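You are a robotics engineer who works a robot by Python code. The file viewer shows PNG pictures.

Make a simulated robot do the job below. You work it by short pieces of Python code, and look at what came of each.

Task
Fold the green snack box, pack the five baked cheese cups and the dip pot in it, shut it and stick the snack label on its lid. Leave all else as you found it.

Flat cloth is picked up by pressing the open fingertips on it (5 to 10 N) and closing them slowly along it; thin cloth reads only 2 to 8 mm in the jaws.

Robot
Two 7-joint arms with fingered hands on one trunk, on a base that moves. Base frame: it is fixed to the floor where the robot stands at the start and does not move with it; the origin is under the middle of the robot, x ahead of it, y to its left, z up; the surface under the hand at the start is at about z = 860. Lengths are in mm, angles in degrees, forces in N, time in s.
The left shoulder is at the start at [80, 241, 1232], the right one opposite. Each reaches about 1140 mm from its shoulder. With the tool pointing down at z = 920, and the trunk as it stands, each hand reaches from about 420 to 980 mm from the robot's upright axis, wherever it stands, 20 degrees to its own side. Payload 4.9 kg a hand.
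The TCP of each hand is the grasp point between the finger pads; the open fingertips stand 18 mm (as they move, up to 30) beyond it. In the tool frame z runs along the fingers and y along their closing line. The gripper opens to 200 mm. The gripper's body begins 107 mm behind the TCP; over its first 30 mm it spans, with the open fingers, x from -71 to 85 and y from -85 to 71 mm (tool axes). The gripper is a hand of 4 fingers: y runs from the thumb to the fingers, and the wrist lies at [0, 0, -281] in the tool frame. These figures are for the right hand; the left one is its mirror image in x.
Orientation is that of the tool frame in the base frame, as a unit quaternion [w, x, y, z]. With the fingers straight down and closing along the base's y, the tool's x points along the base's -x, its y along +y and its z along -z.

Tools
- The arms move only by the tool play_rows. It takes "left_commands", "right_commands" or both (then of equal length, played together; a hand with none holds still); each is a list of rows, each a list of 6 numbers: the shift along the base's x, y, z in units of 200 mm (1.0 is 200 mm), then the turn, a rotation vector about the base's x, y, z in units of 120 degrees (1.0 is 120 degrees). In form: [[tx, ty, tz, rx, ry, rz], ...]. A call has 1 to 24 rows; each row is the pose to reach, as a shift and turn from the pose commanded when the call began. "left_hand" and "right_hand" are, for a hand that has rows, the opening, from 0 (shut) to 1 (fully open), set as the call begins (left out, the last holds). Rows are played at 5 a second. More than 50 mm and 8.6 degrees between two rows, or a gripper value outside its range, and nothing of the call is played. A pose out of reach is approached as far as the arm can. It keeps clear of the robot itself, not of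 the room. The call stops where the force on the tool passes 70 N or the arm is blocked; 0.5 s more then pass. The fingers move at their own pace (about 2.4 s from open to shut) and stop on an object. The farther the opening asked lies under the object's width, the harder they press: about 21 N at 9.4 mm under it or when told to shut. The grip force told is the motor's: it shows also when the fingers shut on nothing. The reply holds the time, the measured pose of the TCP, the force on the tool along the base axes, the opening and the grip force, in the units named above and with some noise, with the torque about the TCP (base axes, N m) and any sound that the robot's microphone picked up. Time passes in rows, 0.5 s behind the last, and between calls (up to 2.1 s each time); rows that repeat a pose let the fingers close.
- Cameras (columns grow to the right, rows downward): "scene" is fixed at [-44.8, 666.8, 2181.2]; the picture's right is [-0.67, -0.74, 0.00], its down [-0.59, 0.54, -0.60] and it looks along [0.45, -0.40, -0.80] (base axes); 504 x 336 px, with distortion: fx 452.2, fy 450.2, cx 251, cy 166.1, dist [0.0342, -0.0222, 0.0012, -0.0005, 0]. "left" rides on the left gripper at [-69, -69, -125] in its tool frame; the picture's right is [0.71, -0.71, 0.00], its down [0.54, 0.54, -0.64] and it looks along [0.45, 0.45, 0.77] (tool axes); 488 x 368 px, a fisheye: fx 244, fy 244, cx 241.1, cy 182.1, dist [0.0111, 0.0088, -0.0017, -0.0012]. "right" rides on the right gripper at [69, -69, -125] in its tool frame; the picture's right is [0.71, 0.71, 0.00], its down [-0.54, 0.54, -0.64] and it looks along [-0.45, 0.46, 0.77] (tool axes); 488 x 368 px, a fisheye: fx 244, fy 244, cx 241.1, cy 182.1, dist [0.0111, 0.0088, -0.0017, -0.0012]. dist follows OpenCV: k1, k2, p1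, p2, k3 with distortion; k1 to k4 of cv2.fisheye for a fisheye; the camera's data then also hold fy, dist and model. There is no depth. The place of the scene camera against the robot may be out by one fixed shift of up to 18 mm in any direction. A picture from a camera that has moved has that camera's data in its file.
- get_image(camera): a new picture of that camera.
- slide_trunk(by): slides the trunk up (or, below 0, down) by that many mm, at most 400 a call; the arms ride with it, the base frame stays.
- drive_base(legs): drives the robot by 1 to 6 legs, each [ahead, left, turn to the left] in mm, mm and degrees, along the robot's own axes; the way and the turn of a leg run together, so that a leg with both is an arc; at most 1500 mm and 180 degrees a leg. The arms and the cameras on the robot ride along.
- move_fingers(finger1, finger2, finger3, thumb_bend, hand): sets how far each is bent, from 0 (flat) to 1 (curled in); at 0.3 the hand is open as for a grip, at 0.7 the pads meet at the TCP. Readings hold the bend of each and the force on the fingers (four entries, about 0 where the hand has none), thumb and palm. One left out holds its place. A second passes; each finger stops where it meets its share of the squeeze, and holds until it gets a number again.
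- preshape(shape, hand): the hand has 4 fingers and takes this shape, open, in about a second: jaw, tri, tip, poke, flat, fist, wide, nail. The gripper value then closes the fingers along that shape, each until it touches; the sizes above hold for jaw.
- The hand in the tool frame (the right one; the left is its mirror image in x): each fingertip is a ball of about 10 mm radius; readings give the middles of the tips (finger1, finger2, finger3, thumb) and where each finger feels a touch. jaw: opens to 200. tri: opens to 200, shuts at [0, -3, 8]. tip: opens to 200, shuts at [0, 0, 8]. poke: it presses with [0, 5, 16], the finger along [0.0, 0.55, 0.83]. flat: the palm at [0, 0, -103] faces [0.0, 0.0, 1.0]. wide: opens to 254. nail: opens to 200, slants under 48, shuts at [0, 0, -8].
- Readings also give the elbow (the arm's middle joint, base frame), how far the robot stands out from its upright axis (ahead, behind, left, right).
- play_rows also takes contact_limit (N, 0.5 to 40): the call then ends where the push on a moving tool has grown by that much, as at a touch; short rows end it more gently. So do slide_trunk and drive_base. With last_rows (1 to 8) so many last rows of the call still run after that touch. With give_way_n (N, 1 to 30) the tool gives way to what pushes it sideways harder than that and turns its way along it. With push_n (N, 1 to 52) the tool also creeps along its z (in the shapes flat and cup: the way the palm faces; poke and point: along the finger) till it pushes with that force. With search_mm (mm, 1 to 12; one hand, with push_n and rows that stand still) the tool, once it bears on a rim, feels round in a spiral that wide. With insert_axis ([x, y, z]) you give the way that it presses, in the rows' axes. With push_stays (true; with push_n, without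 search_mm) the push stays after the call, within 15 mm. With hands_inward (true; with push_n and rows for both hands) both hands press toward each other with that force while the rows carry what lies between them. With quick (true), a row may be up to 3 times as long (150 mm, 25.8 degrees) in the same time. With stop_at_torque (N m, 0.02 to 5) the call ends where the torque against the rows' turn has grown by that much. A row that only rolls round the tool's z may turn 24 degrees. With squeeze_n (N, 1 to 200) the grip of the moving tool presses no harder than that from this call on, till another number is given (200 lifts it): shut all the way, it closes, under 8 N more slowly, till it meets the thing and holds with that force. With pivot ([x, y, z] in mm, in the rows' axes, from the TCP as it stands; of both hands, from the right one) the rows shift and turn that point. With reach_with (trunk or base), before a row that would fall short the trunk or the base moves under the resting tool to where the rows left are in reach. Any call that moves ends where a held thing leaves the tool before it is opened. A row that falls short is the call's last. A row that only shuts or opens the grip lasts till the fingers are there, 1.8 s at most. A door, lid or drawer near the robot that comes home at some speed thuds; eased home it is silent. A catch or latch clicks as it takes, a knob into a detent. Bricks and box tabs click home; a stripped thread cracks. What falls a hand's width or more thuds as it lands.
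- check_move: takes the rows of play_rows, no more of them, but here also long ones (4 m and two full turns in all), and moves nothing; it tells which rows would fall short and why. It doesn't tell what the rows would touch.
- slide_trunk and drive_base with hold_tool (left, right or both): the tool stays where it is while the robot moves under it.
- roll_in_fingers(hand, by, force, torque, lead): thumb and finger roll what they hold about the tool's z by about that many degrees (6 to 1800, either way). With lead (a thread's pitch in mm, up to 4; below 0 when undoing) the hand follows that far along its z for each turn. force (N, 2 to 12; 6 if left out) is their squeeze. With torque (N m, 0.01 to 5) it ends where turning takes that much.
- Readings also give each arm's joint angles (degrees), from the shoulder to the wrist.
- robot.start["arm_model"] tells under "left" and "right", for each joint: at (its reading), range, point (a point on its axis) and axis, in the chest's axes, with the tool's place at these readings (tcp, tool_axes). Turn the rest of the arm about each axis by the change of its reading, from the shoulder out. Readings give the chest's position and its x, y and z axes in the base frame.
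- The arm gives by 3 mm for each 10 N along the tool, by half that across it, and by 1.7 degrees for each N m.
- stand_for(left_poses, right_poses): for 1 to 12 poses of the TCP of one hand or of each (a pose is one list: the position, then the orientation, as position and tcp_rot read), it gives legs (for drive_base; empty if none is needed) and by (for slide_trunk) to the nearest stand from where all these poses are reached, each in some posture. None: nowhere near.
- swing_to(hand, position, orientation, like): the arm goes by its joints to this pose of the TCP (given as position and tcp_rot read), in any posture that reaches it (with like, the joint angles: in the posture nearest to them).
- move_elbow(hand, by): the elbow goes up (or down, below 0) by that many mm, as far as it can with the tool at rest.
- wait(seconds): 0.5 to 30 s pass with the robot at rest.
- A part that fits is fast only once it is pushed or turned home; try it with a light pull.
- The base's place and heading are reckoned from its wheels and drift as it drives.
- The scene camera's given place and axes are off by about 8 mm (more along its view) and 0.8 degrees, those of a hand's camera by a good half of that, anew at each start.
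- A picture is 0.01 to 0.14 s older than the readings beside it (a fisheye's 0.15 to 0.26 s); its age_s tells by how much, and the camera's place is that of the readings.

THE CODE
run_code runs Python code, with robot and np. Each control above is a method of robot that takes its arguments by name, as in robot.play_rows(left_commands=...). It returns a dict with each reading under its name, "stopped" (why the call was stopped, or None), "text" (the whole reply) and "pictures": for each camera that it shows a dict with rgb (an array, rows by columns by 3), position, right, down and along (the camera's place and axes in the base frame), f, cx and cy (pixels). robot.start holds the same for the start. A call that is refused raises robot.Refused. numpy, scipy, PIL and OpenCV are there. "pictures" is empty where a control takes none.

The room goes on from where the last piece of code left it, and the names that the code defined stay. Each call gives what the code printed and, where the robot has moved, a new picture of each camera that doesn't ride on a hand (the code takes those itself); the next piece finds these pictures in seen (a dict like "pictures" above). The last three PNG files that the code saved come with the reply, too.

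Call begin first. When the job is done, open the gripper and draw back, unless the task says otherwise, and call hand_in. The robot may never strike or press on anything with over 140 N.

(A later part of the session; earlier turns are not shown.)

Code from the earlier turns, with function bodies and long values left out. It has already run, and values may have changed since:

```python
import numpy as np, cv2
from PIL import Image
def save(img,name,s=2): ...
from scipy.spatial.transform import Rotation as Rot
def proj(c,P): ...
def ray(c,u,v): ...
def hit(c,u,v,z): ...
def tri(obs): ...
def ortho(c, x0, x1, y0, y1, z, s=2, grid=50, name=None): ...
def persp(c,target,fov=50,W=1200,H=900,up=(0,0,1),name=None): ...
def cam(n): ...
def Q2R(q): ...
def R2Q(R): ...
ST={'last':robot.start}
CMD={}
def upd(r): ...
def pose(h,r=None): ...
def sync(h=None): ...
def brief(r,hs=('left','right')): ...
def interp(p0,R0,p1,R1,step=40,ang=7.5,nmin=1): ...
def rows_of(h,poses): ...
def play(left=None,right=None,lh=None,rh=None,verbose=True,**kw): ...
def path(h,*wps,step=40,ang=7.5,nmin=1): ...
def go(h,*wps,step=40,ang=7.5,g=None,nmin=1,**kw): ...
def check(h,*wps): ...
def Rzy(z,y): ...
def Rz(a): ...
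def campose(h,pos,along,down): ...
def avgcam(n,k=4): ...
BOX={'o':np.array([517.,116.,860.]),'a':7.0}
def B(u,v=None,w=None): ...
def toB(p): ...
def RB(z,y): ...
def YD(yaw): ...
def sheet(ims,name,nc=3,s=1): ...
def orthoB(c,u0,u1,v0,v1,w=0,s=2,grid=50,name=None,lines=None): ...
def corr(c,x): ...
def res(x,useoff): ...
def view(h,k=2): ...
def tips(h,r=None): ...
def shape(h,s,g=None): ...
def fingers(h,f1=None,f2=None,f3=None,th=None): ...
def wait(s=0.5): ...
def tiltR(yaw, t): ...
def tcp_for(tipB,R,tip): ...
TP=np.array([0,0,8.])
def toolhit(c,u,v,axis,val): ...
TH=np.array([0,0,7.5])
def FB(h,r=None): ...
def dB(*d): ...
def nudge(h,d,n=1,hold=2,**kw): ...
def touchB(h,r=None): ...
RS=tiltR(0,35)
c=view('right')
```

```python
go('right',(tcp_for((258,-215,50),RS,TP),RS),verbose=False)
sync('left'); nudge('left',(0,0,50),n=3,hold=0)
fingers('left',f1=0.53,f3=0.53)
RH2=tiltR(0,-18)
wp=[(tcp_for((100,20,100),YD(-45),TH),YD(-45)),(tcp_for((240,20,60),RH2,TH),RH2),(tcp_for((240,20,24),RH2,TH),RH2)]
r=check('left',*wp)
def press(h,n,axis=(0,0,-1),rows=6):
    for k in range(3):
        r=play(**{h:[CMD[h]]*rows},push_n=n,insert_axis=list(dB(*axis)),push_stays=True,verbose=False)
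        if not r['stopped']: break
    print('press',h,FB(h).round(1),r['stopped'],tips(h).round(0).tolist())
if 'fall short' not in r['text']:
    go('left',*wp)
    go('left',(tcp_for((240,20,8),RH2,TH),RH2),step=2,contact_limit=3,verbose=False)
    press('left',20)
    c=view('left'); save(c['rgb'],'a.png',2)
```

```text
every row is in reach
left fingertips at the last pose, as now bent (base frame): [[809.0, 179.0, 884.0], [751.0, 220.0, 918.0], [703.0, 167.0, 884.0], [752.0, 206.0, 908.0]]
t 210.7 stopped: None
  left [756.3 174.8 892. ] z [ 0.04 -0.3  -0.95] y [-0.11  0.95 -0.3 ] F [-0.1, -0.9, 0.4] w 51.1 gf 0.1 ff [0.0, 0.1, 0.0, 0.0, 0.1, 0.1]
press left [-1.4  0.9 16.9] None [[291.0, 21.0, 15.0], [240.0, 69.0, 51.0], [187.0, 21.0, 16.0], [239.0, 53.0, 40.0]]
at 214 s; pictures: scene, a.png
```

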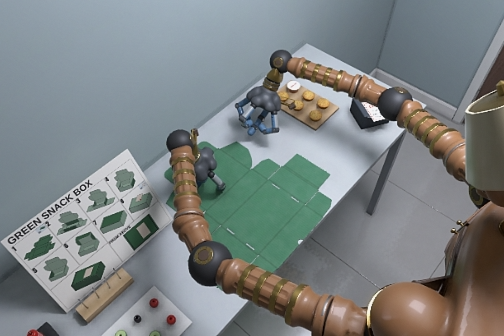

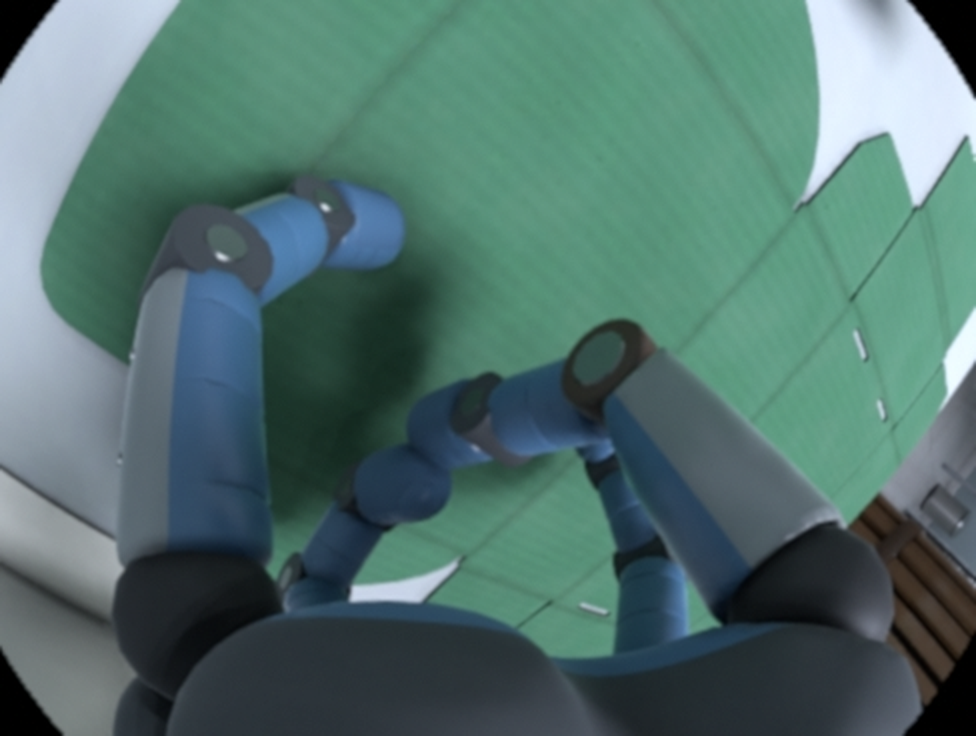

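```python
RS=tiltR(0,40)
go('right',(tcp_for((258,-195,30),RS,TP),RS),(tcp_for((258,-195,16),RS,TP),RS),verbose=False)
r=go('right',(tcp_for((258,-195,4),RS,TP),RS),step=2,contact_limit=2,verbose=False)
def rep(h='right',o='left'): print(tips(h)[3].round(1),FB(h).round(1),(touchB(h) or [None]*4)[3],'| hold',FB(o).round(1),ST['last']['stopped'])
r=wait(0.5); rep()
for d in [6,3,2,2,2,2]:
    r=nudge('right',(0,d,0),n=2); rep()
    if abs(FB('right')[1])>3: break
r=nudge('right',(0,0,1.5),n=3,hold=2,push_n=7,insert_axis=list(dB(0,1,0))); rep()
for k in range(5):
    r=nudge('right',(0,0.3*k,4),n=3,hold=2,push_n=7,insert_axis=list(dB(0,1,0))); rep()
    if not r.get('right_touch') or abs(FB('right')[1])<2.5: break
c=view('right'); save(c['rgb'],'a.png',2)
```

```text
[ 254.6 -193.8    8.9] [ 0.9 -0.5  3. ] [ 254.3 -193.9   -0. ] | hold [-2.3 -0.6 20.3] None
[ 254.7 -191.     8.7] [-0.6 -2.2  5.6] [ 255.2 -190.9   -0.3] | hold [-2.  -0.1 20.2] None
[ 255.9 -187.8    8.2] [-0.5 -2.   5.4] [ 254.8 -186.7   -0.8] | hold [-2.1  0.1 20.1] None
[ 255.4 -185.8    9.1] [ 0.  -3.1  5.6] [ 255.3 -184.6    0.5] | hold [-2.2 -0.1 20.3] None
[ 255.9 -184.3    9.4] [ 0.1 -4.2  5.2] [ 254.2 -178.5    1.9] | hold [-2.2  0.4 20. ] None
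[ 256.8 -182.8   11.4] [-1.6 -6.3  3. ] [ 253.1 -176.7    1. ] | hold [-2.4  0.4 20.4] None
[ 256.2 -182.5   15.2] [-0.1 -8.1  0. ] [ 250.6 -176.4    6.3] | hold [-2.2  0.3 20.7] None
[ 254.9 -182.4   23.5] [ 0.  -7.4 -0.2] [ 249.1 -175.6   13.9] | hold [-2.8  0.  20.4] None
[ 255.6 -182.1   24.2] [-0.3 -5.9 -0.1] [ 250.1 -176.2   14.2] | hold [-2.3  0.1 20.5] None
[ 256.1 -181.3   28.2] [-0.6 -6.3 -0.5] [ 251.1 -175.    17.5] | hold [-2.   0.3 20.8] None
at 229 s; pictures: scene, a.png
```

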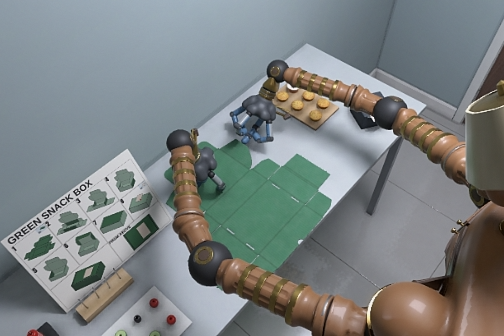

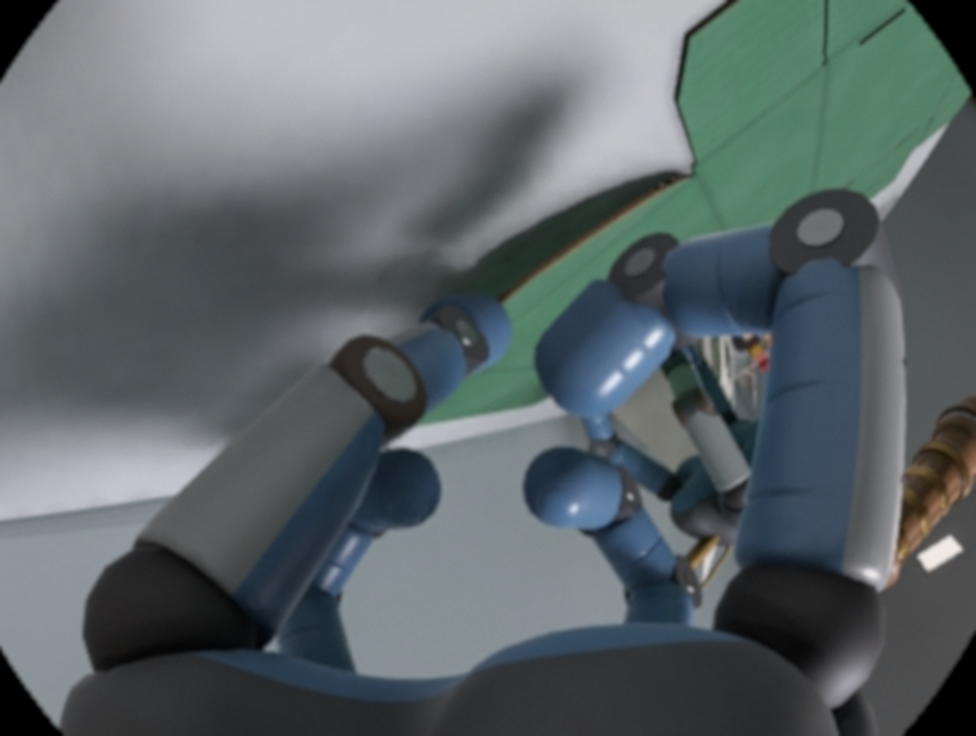

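```python
for k in range(5):
    r=nudge('right',(0,1.5+0.4*k,4),n=3,hold=2,push_n=8,insert_axis=list(dB(0,1,0))); rep()
    if not r.get('right_touch') or abs(FB('right')[1])<2.5: break
c=view('right'); save(c['rgb'],'a.png',2)
```

```text
[ 254.3 -178.9   34. ] [-0.4 -7.7  1.4] [ 249.8 -172.5   25.4] | hold [-2.1 -0.  20.1] None
[ 255.1 -177.    38.3] [ 0.7 -7.6  0.9] [ 249.3 -170.8   29.4] | hold [-2.3  0.1 20.6] None
[ 255.8 -176.    41.3] [ 0.5 -8.   1.8] [ 249.7 -169.6   32.5] | hold [-2.1  0.4 20.1] None
[ 257.  -173.2   44.8] [ 0.1 -7.5  2.1] [ 250.5 -167.2   35.7] | hold [-1.9  0.2 20.6] None
[ 256.3 -170.7   49.9] [ 0.3 -6.7  2.5] [ 250.1 -163.8   41.6] | hold [-2.3  0.4 20.7] None
at 236 s; pictures: scene, a.png
```

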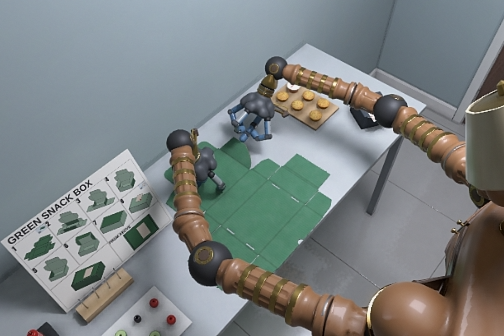

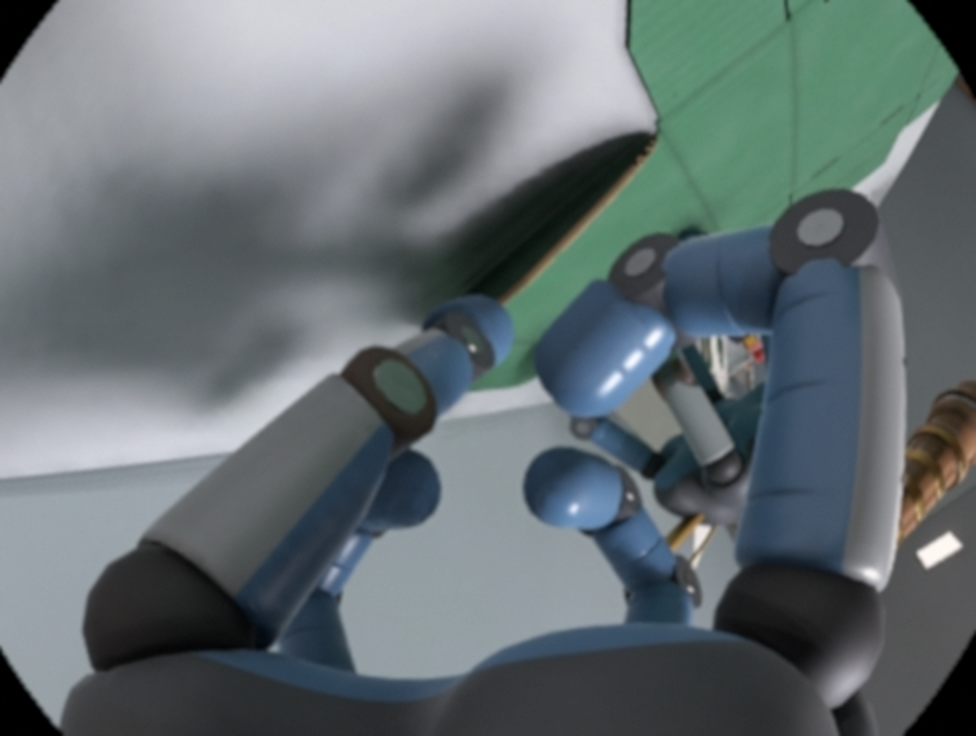

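```python
sync('right')
r=nudge('right',(0,-12,3),n=3,hold=1); r=nudge('right',(-10,-25,10),n=2,hold=3)
c=view('right'); save(c['rgb'],'a.png',2); c1=c
r=wait(5); c=view('right'); save(c['rgb'],'b.png',2)
```

```text
at 244 s; pictures: scene, a.png, b.png
```

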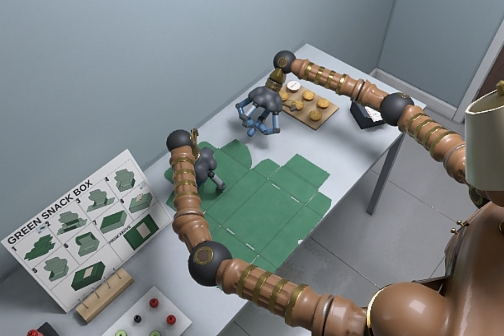

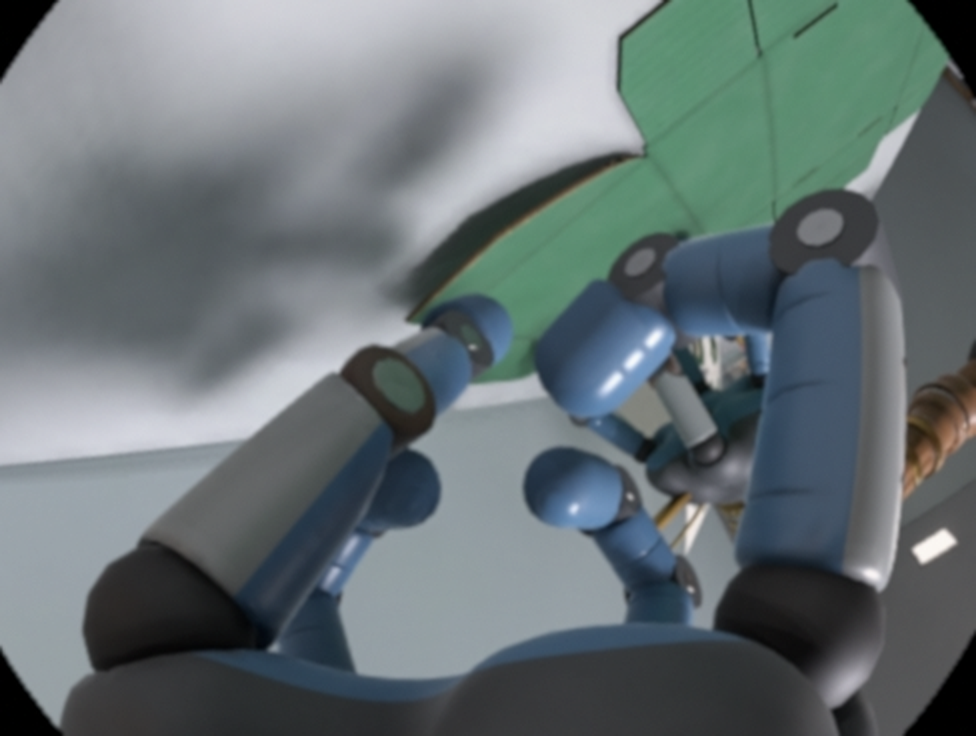

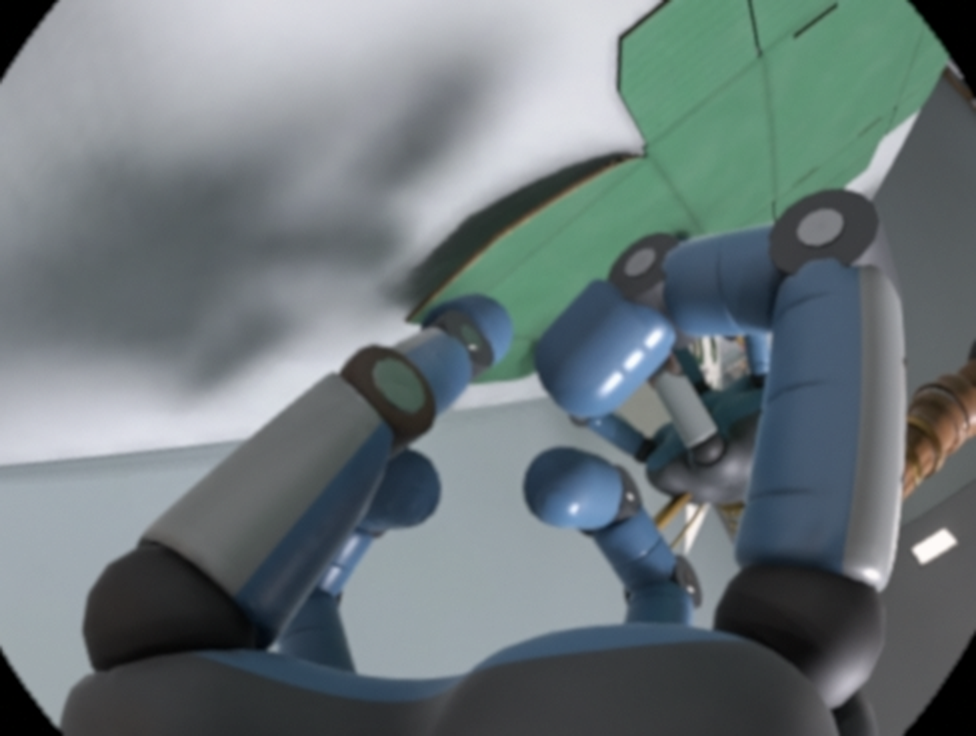

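```python
def mir(P,su=1,sv=1): return [(su*a,sv*b) for a,b in P]
CF=[(84,121),(84,196),(88,200),(141,200),(153,173),(157,121)]
DF=[(162,112),(166,128),(178,145),(200,164),(229,184),(288,184),(311,118),(319,112)]
PAN={}
def addp(n,par,poly,hp,ax): PAN[n]=dict(par=par,poly=np.array([(a,b,0.) for a,b in poly]),hp=np.array(list(hp)+[0.]),ax=np.array(list(ax)+[0.]))
addp('base',None,[(-81.5,-124),(-81.5,124),(81.5,124),(81.5,-124)],(0,0),(1,0))
addp('back','base',[(81.5,-121),(81.5,121),(159.5,121),(159.5,-121)],(81.5,0),(0,-1))
addp('front','base',[(-81.5,-121),(-81.5,121),(-159.5,121),(-159.5,-121)],(-81.5,0),(0,1))
addp('lid','back',[(159.5,-112),(159.5,112),(319,112),(319,-112)],(159.5,0),(0,-1))
addp('tuck','lid',[(319,-109),(319,109),(370,109),(384,103),(390,89),(390,-89),(384,-103),(370,-109)],(319,0),(0,-1))
for s,n in ((1,'L'),(-1,'R')):
    addp('cb'+n,'back',mir(CF,1,s),(0,121*s),(s,0))
    addp('cf'+n,'front',mir(CF,-1,s),(0,121*s),(s,0))
    addp('d'+n,'lid',mir(DF,1,s),(0,112*s),(s,0))
    addp('e'+n,'base',mir([(-82,124),(82,124),(82,204),(-82,204)],1,s),(0,124*s),(s,0))
    addp('s'+n,'e'+n,mir([(-78,204),(78,204),(78,212),(-78,212)],1,s),(0,204*s),(s,0))
    addp('i'+n,'s'+n,mir([(-78,212),(78,212),(75,286),(57,286),(56,289),(30,289),(28,286),(-28,286),(-30,289),(-56,289),(-57,286),(-75,286)],1,s),(0,212*s),(s,0))
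ANG={k:0. for k in PAN}
def xf(n,P,A=None):
    A=A or ANG; P=np.array(P,float)
    while n is not None:
        p=PAN[n]; P=Rot.from_rotvec(p['ax']*np.radians(A[n])).apply(P-p['hp'])+p['hp']; n=p['par']
    return P+np.array([0,0,2.5])
def Bs(P): return BOX['o']+Rz(BOX['a']).apply(P)
def overlay(c,name=None,s=2.5,A=None,only=None,crop=None):
    im=np.ascontiguousarray(cv2.resize(c['rgb'],None,fx=s,fy=s,interpolation=cv2.INTER_CUBIC))
    for n,p in PAN.items():
        if only and n not in only: continue
        P=xf(n,p['poly'],A); P=np.vstack([P,P[:1]])
        pts=np.vstack([np.linspace(P[i],P[i+1],12) for i in range(len(P)-1)])
        W=Bs(pts); uv=(proj(c,W)+0.5)*s-0.5
        d=W-c['position']; ok=(d@c['along'])/np.linalg.norm(d,axis=1)>0.2
        for i in range(len(uv)-1):
            if ok[i] and ok[i+1]: cv2.line(im,tuple(np.round(uv[i]*8).astype(int)),tuple(np.round(uv[i+1]*8).astype(int)),(255,40,200),1,cv2.LINE_AA,3)
    if crop: im=im[int(crop[1]*s):int(crop[3]*s),int(crop[0]*s):int(crop[2]*s)]
    if name: Image.fromarray(im).save(name)
    return im
BOX['a']=7.5
ANG['dR']=20
overlay(c,'a.png'); cl=view('left'); overlay(cl,'b.png');
```

```text
at 245 s; pictures: scene, a.png, b.png
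```

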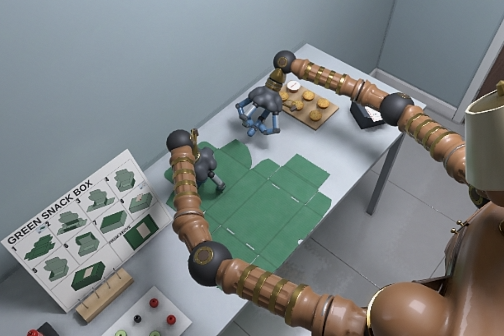

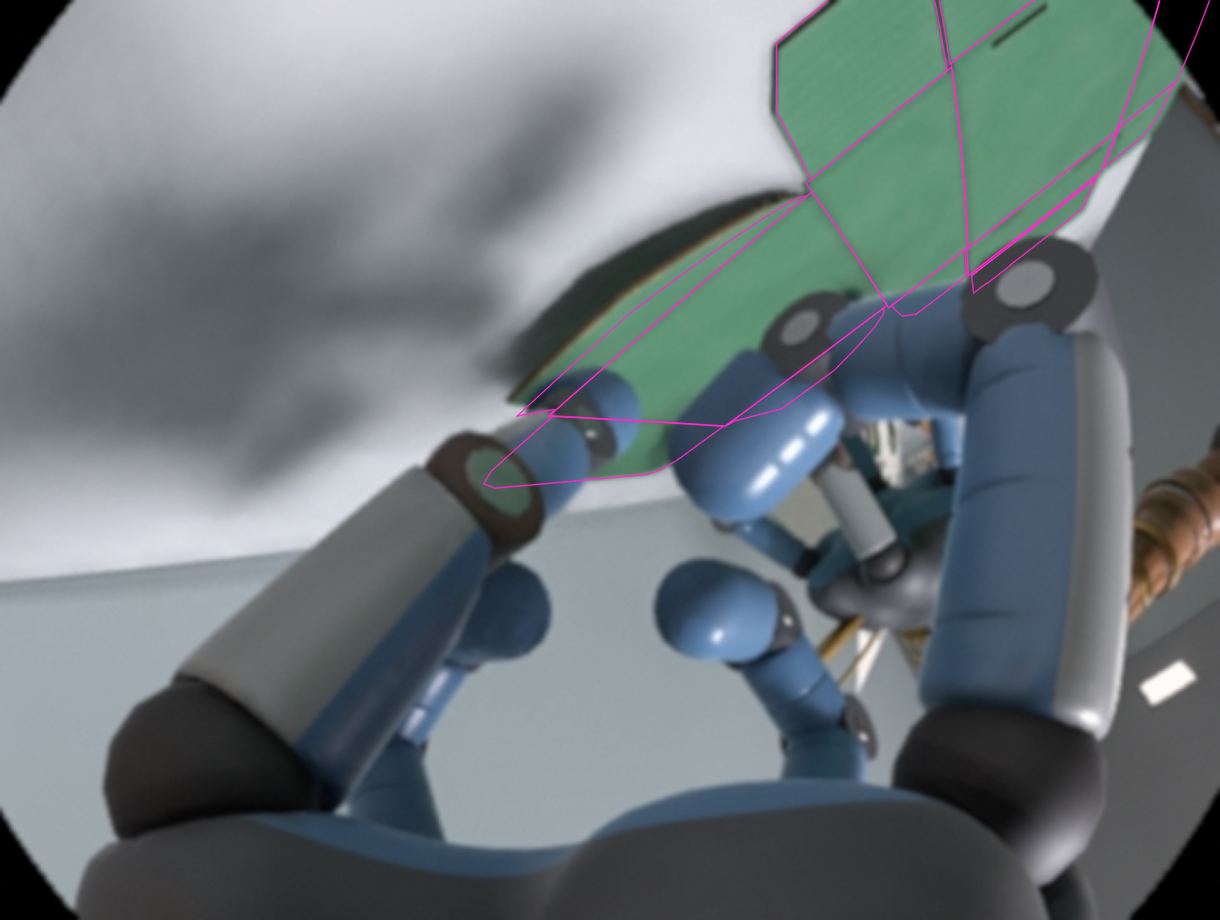

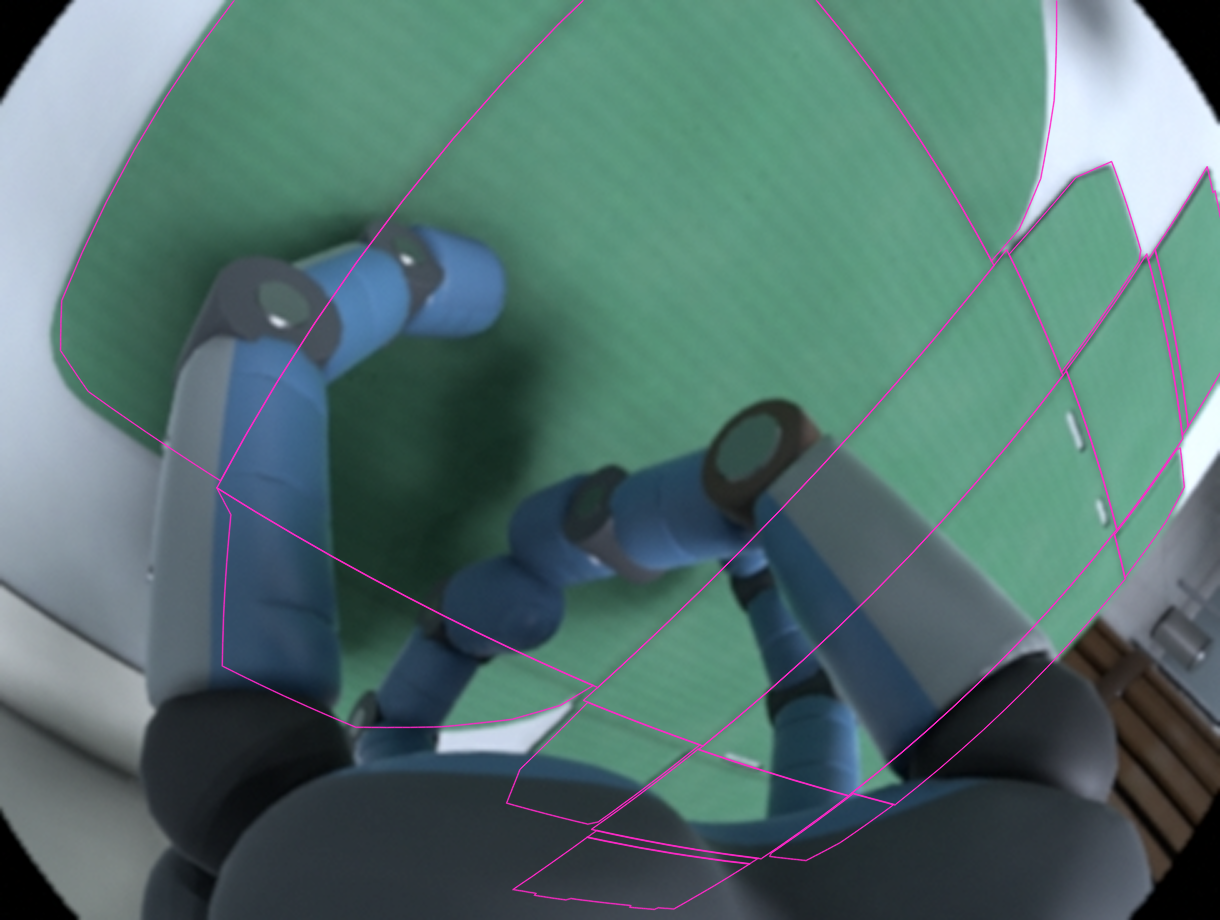

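```python
ANG['dR']=15
sync(); nudge('left',(0,0,70),n=3,hold=0)
shape('left','flat'); r=wait(1.5); print(r['left_fingertips'])
TF=np.array([0,5,20.]); RH=tiltR(-90,38)
wp=[(tcp_for((100,60,110),YD(-45),TF),YD(-45)),(tcp_for((-40,40,70),RH,TF),RH),(tcp_for((-40,40,24),RH,TF),RH)]
r=check('left',*wp)
if 'fall short' not in r['text']:
    go('left',*wp)
    go('left',(tcp_for((-40,40,6),RH,TF),RH),step=2,contact_limit=3,verbose=False)
    press('left',14)
nudge('right',(0,-50,60),n=2,hold=0)
shape('right','jaw'); fingers('right',0.55,0.55,0.55,0.5); r=wait(1.0); print(r['right_fingertips'])
TT=np.array([0,-55,6.])
def Rv(phi): return Rz(BOX['a'])*Rot.from_euler('y',-phi,degrees=True)*Rz(-BOX['a'])
def lidpose(phi,rr,v,n,t,roll=None):
    f=np.radians(phi); p=np.array([81.5+rr*np.cos(f)-n*np.sin(f),v,2+rr*np.sin(f)+n*np.cos(f)])
    R=Rv(phi if roll is None else roll)*tiltR(0,t)
    return (tcp_for(p,R,TT),R)
W1=[lidpose(0,175,-215,40,58),lidpose(0,175,-205,10.5,58),lidpose(0,175,-172,10.5,58)]
W2=[lidpose(6,172,-160,4,60),lidpose(14,170,-145,-2,63),lidpose(25,168,-135,-6,68),lidpose(45,165,-135,-6,78),lidpose(70,165,-135,-6,85),lidpose(90,165,-135,-6,88),lidpose(114,165,-135,-6,88)]
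check('right',*(W1+W2));
```

```text
[[-31.4, 4.9, 19.7], [1.3, 32.4, 18.6], [31.5, 3.9, 19.4], [-0.6, 26.6, -7.9]]
every row is in reach
left fingertips at the last pose, as now bent (base frame): [[479.0, 128.0, 885.0], [496.0, 163.0, 901.0], [470.0, 191.0, 884.0], [475.0, 159.0, 919.0]]
t 251.8 stopped: None
  left [460.4 158.7 895.1] z [ 0.61  0.08 -0.79] y [0.78 0.1  0.61] F [-0.2, -0.4, -0.3] w 195.6 gf 0.1 ff [0.0, 0.0, 0.0, 0.0, 0.0, 0.0]
press left [-2.8  1.  11.4] None [[-39.0, 10.0, 14.0], [-16.0, 41.0, 32.0], [-40.0, 71.0, 16.0], [-40.0, 40.0, 50.0]]
[[50.7, -0.6, 9.4], [0.2, 52.0, 10.0], [-50.4, 0.0, 10.1], [-0.3, -59.8, 8.1]]
right hand would fall short: row 14 (row 14: joint 7 at its end (1 is at the shoulder); short by 6.0 mm and 2.0 degrees; another posture of the arm reaches the last pose; with reach_with the robot looks for a place from which the rows are in reach)
right fingertips at the last pose, as now bent (base frame): [[527.0, -4.0, 946.0], [459.0, -12.0, 971.0], [486.0, -10.0, 1039.0], [561.0, -4.0, 1017.0]]
at 260 s; pictures: scene
```

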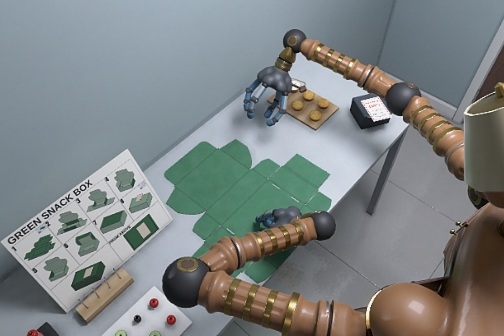

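```python
TT=np.array([0,-58,7.5])
W1=[lidpose(0,175,-215,40,58),lidpose(0,175,-205,11,58)]
go('right',*W1); rep()
go('right',lidpose(0,175,-172,10.5,58),step=6,contact_limit=8,verbose=False); rep()
ims=[view('right')['rgb']]
for w in [lidpose(6,172,-160,4,60),lidpose(14,170,-145,-2,63),lidpose(25,168,-135,-6,68)]:
    go('right',w,step=6,ang=2.5,contact_limit=8,verbose=False); wait(0.5); rep(); c=view('right'); ims.append(c['rgb'])
sheet(ims,'a.png',2,1.5)
```

```text
t 260.9 stopped: None
  right [796.7 -20.7 926. ] z [-0.11  0.84 -0.53] y [-0.07  0.52  0.85] F [-0.3, -0.9, -0.2] w 61.6 gf 0.1 ff [0.0, 0.0, 0.1, 0.0, 0.1, 0.1]
[ 255. -205.   11.] [-0.4 -0.9 -0.2] None | hold [ 1.1  1.7 13.4] None
[ 256.5 -172.3   10.1] [ 0.1 -0.8  0.5] [ 256.2 -169.8   18.8] | hold [ 0.1  0.5 15.1] None
[ 251.5 -158.6   20.5] [ 0.3 -0.3 -0.1] [ 251.2 -155.    27.8] | hold [ 0.3  0.4 14.9] None
[ 246.7 -145.    37. ] [ 0.6 -1.6 -1.4] [ 244.3 -142.4   44.6] | hold [ 1.5  0.1 13. ] None
[ 238.1 -133.7   63.8] [ 1.3 -2.1 -1.4] [ 234.2 -130.    70.4] | hold [ 0.4 -0.7 13.5] None
at 271 s; pictures: scene, a.png
```

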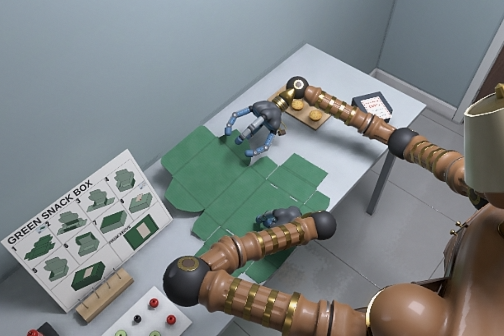

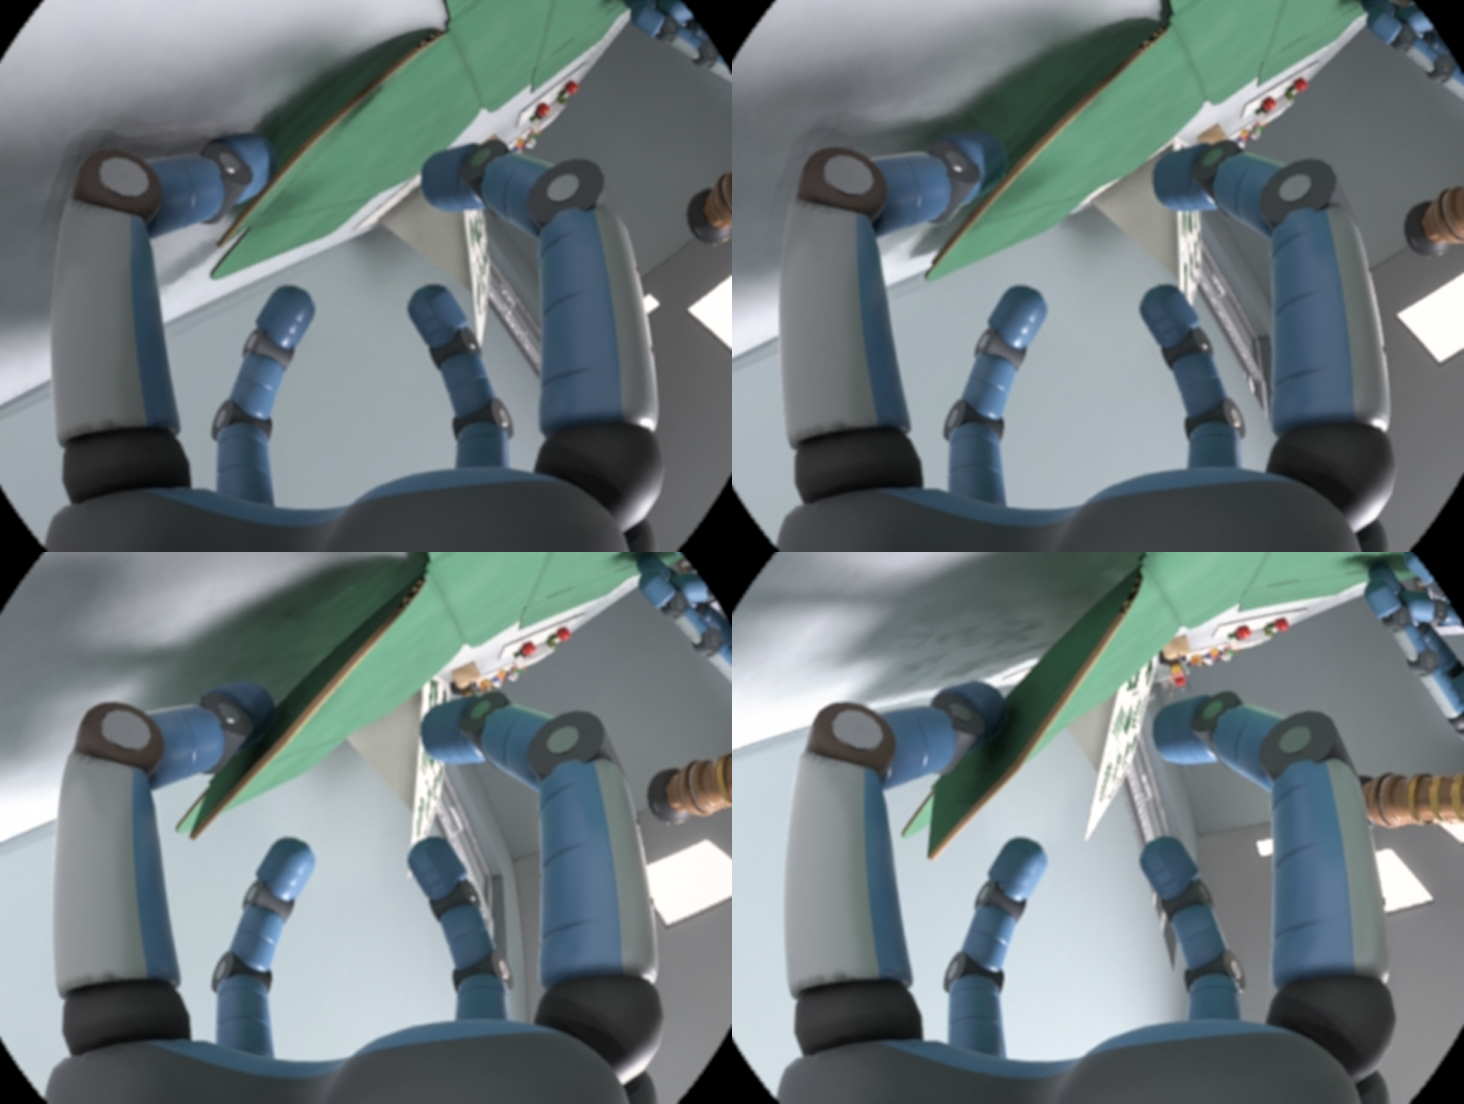

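```python
def tt(phi): return np.interp(phi,[25,45,70,90],[68,78,85,88])
def rl(phi): return np.interp(phi,[0,70,115],[0,68,100])
ws=[lidpose(p,np.interp(p,[25,60],[168,160]),-134,-6,tt(p),rl(p)) for p in np.arange(28,86,3)]
play(right=ws+[ws[-1]]*2,verbose=False); rep()
c=view('right'); cl=view('left'); 
ANG.update(back=80,lid=8,dR=25)
sheet([overlay(c,s=1.6),overlay(cl,s=1.6)],'a.png',2)
save(cam('scene')['rgb'][80:300,130:400],'b.png',4)
```

```text
[ 103.5 -134.   160.9] [ 1.7 -2.2 -0.4] [  96.2 -130.1  161.5] | hold [-1.  -0.  13.4] None
at 277 s; pictures: scene, a.png, b.png
```

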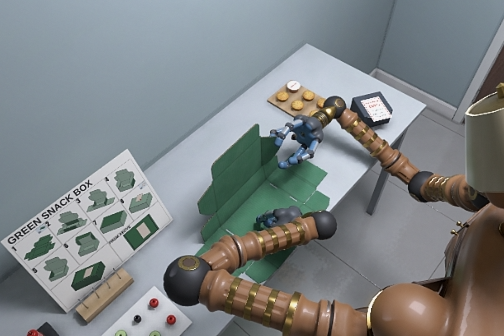

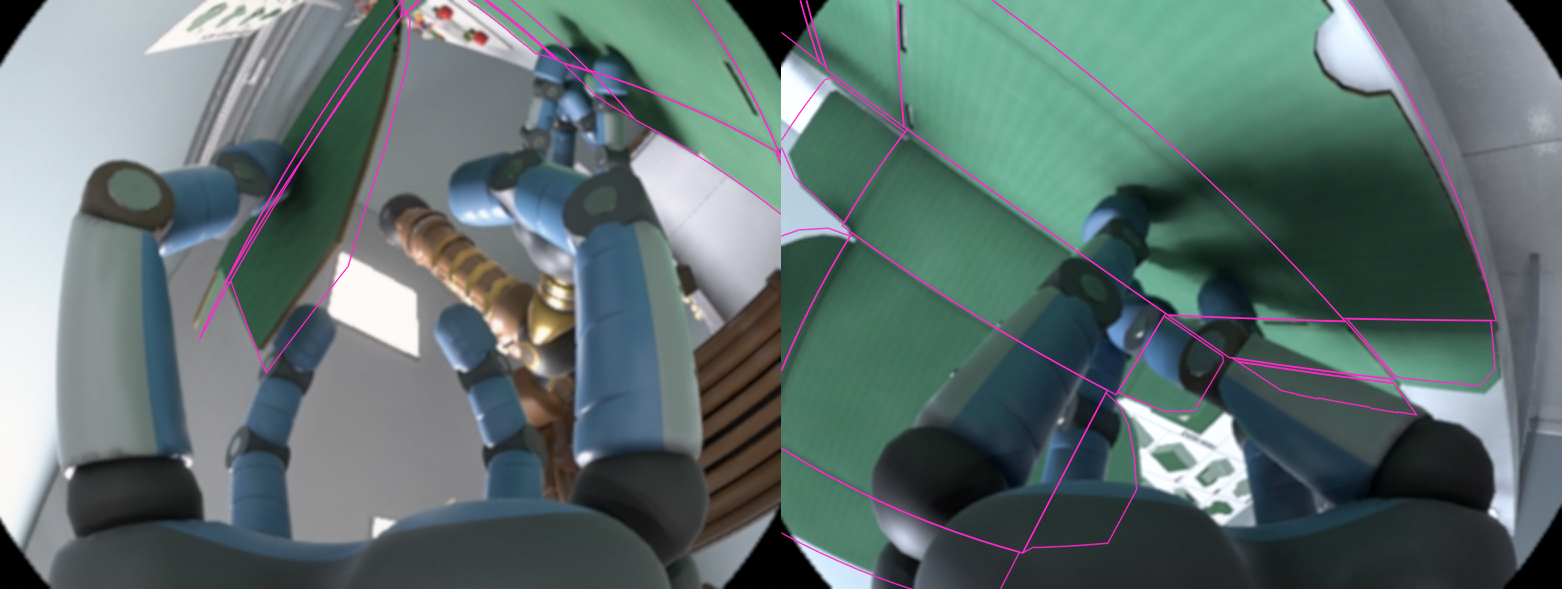

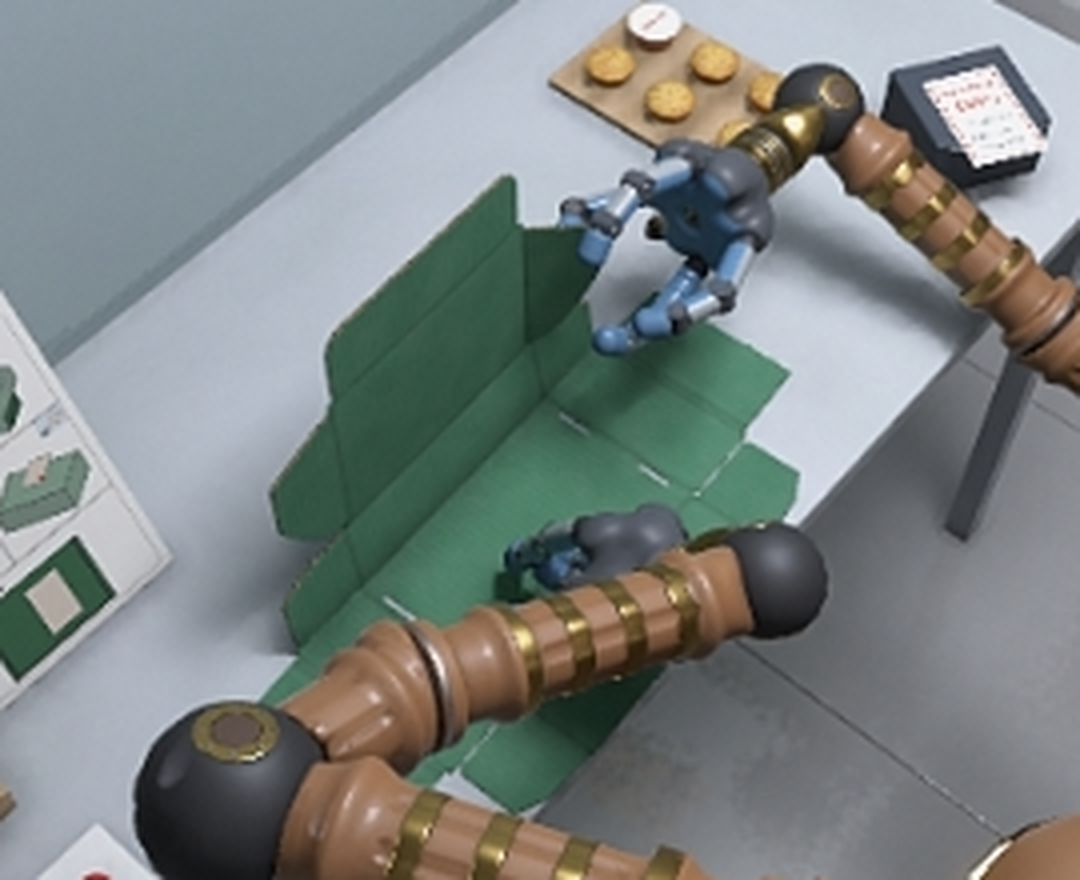

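```python
print(toB(ST['last']['right_elbow']),ST['last']['right_joint angles'])
ws=[lidpose(p,158,-134,-6,tt(p),rl(p)) for p in np.arange(87,116,3)]
play(right=ws+[ws[-1]]*2,verbose=False); rep(); print(toB(ST['last']['right_elbow']),ST['last']['right_joint angles'])
c=view('right'); cl=view('left'); 
ANG.update(back=108,lid=8,dR=22)
a1=[overlay(c,s=1.6),overlay(cl,s=1.6)]
ws=[lidpose(p,158,-134,-6,tt(p),rl(p)) for p in np.arange(111,80,-3)]
play(right=ws+[ws[-1]]*2,verbose=False); rep()
c=view('right'); cl=view('left'); 
ANG.update(back=90,lid=0,dR=15)
sheet(a1+[overlay(c,s=1.6),overlay(cl,s=1.6)],'a.png',2)
overlay(cl,'b.png')
```

```text
[-358.58686983 -432.50684165   33.1       ] [53.3, 32.1, -50.7, 97.2, 113.1, -83.1, -142.6]
[  24.2 -132.9  150.5] [ 1.5 -1.2  0.1] [  17.6 -129.3  146.7] | hold [-1.2  1.1 12.9] None
[-430.30694275 -379.69366961  -19.9       ] [61.5, 19.6, -51.5, 106.3, 108.5, -91.3, -161.8]
[ 112.2 -131.7  158.1] [ 0.1 -0.2  0.1] None | hold [-2.9 -0.3 15.9] None
at 285 s; pictures: scene, a.png, b.png
```

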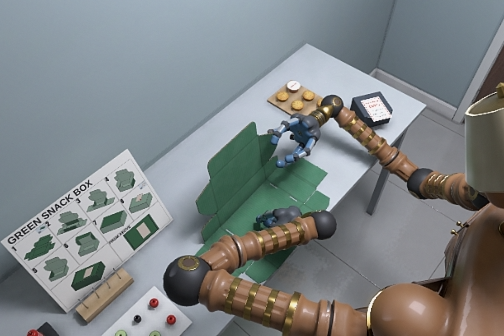

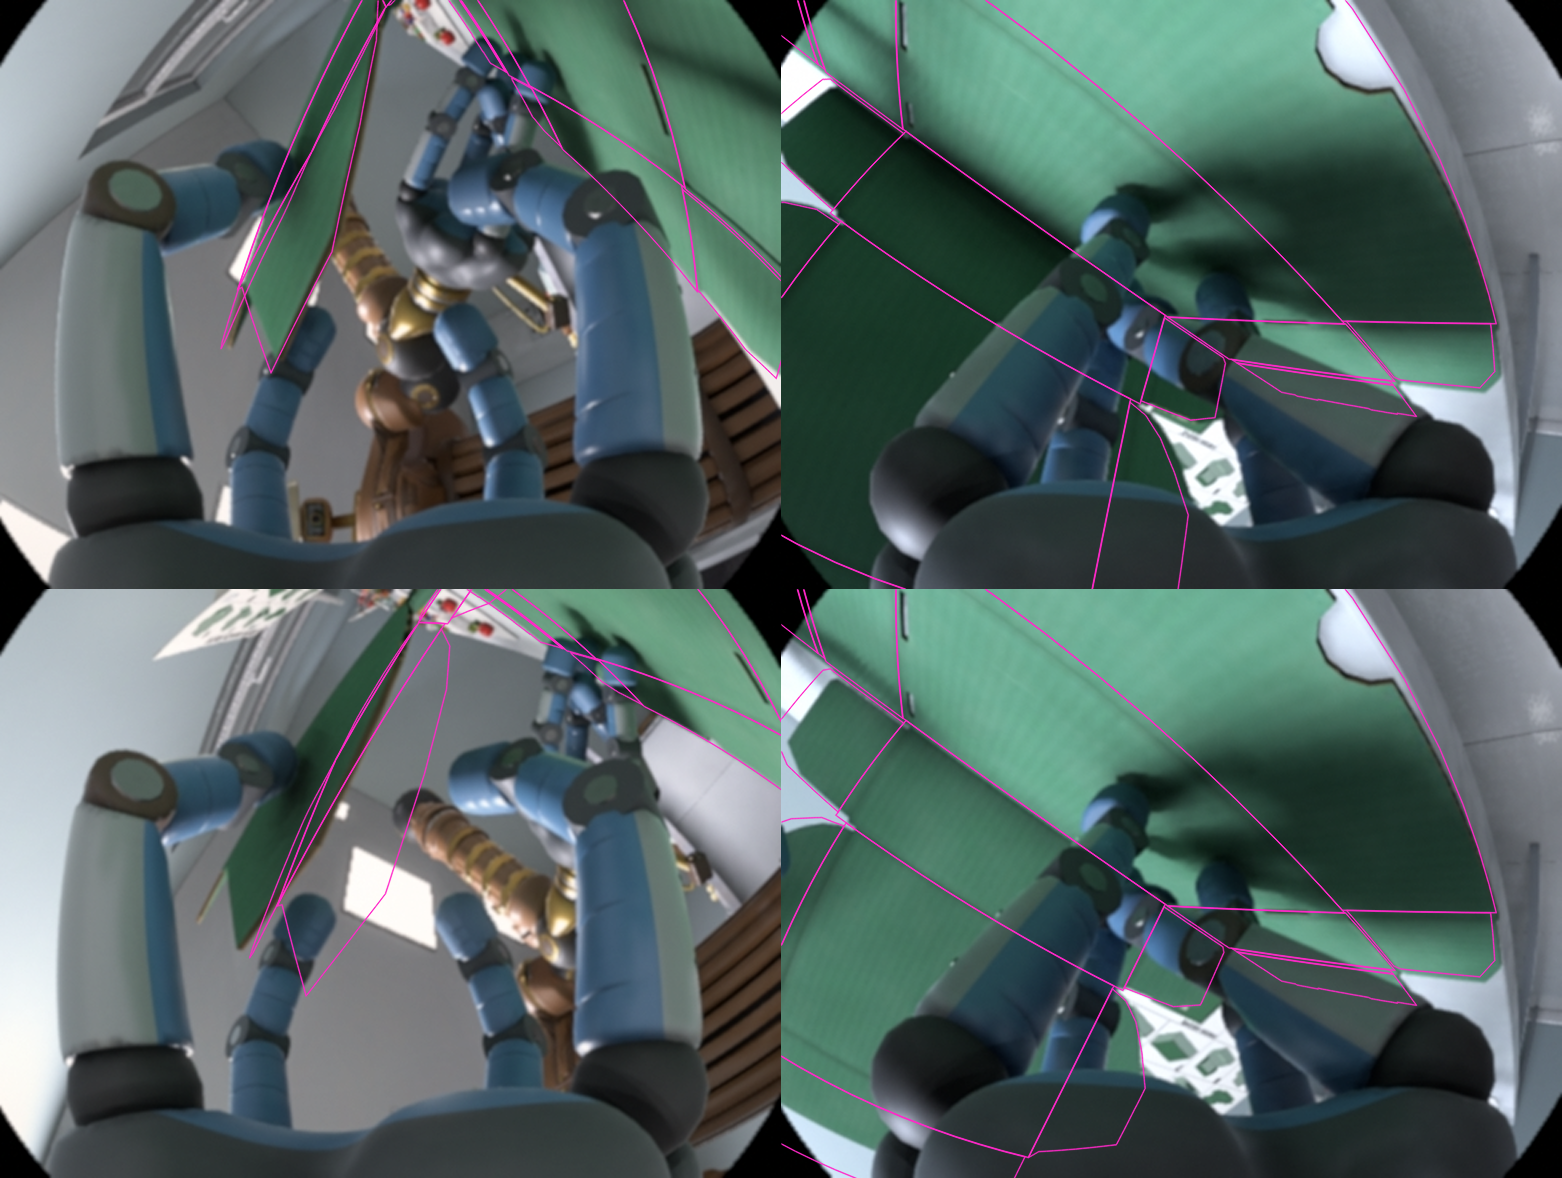

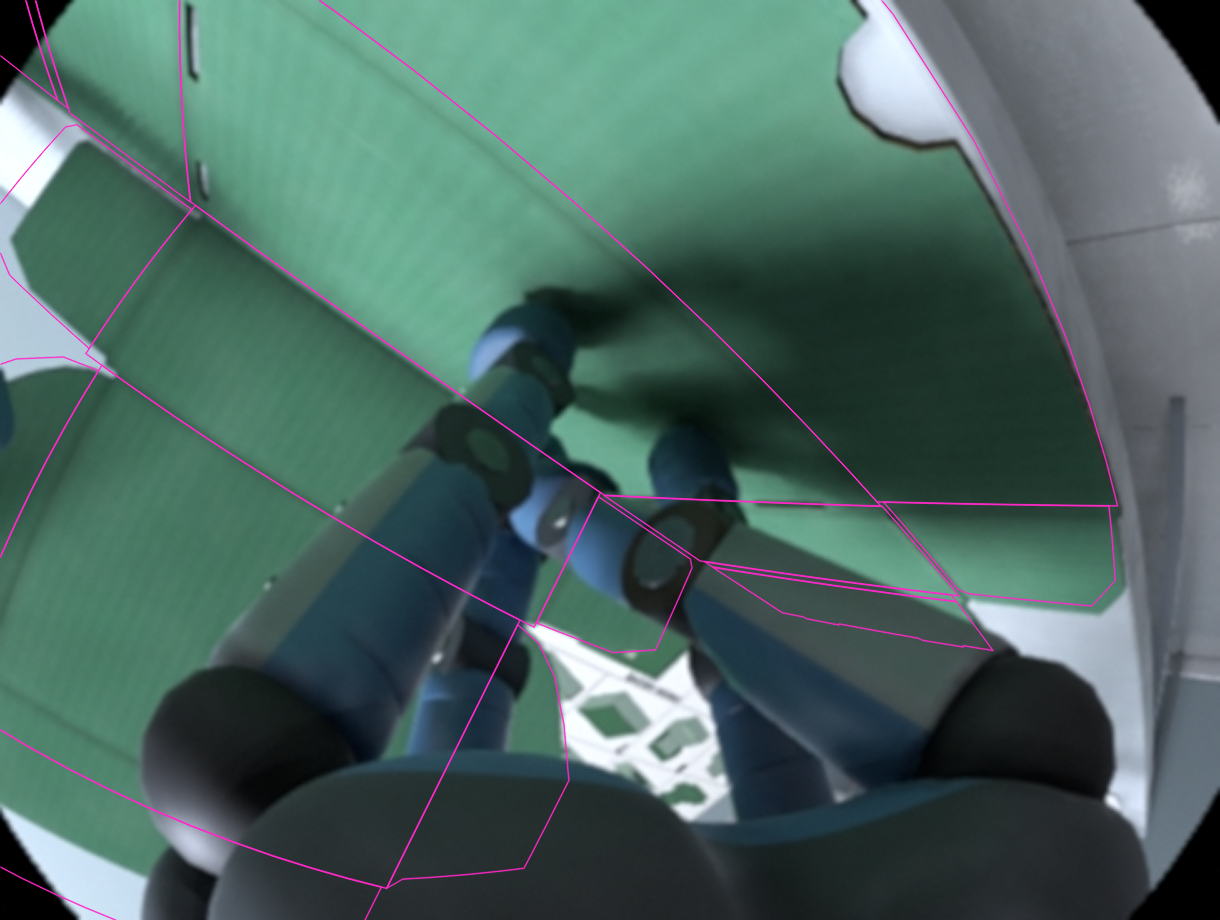

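```python
from scipy.ndimage import map_coordinates, gaussian_filter
from matplotlib.path import Path as MPath
```

```text
Traceback (most recent call last):
  File "code31", line 3, in <module>
    from matplotlib.path import Path as MPath
ModuleNotFoundError: No module named 'matplotlib'
at 285 s; pictures: none, as the robot has not moved
```

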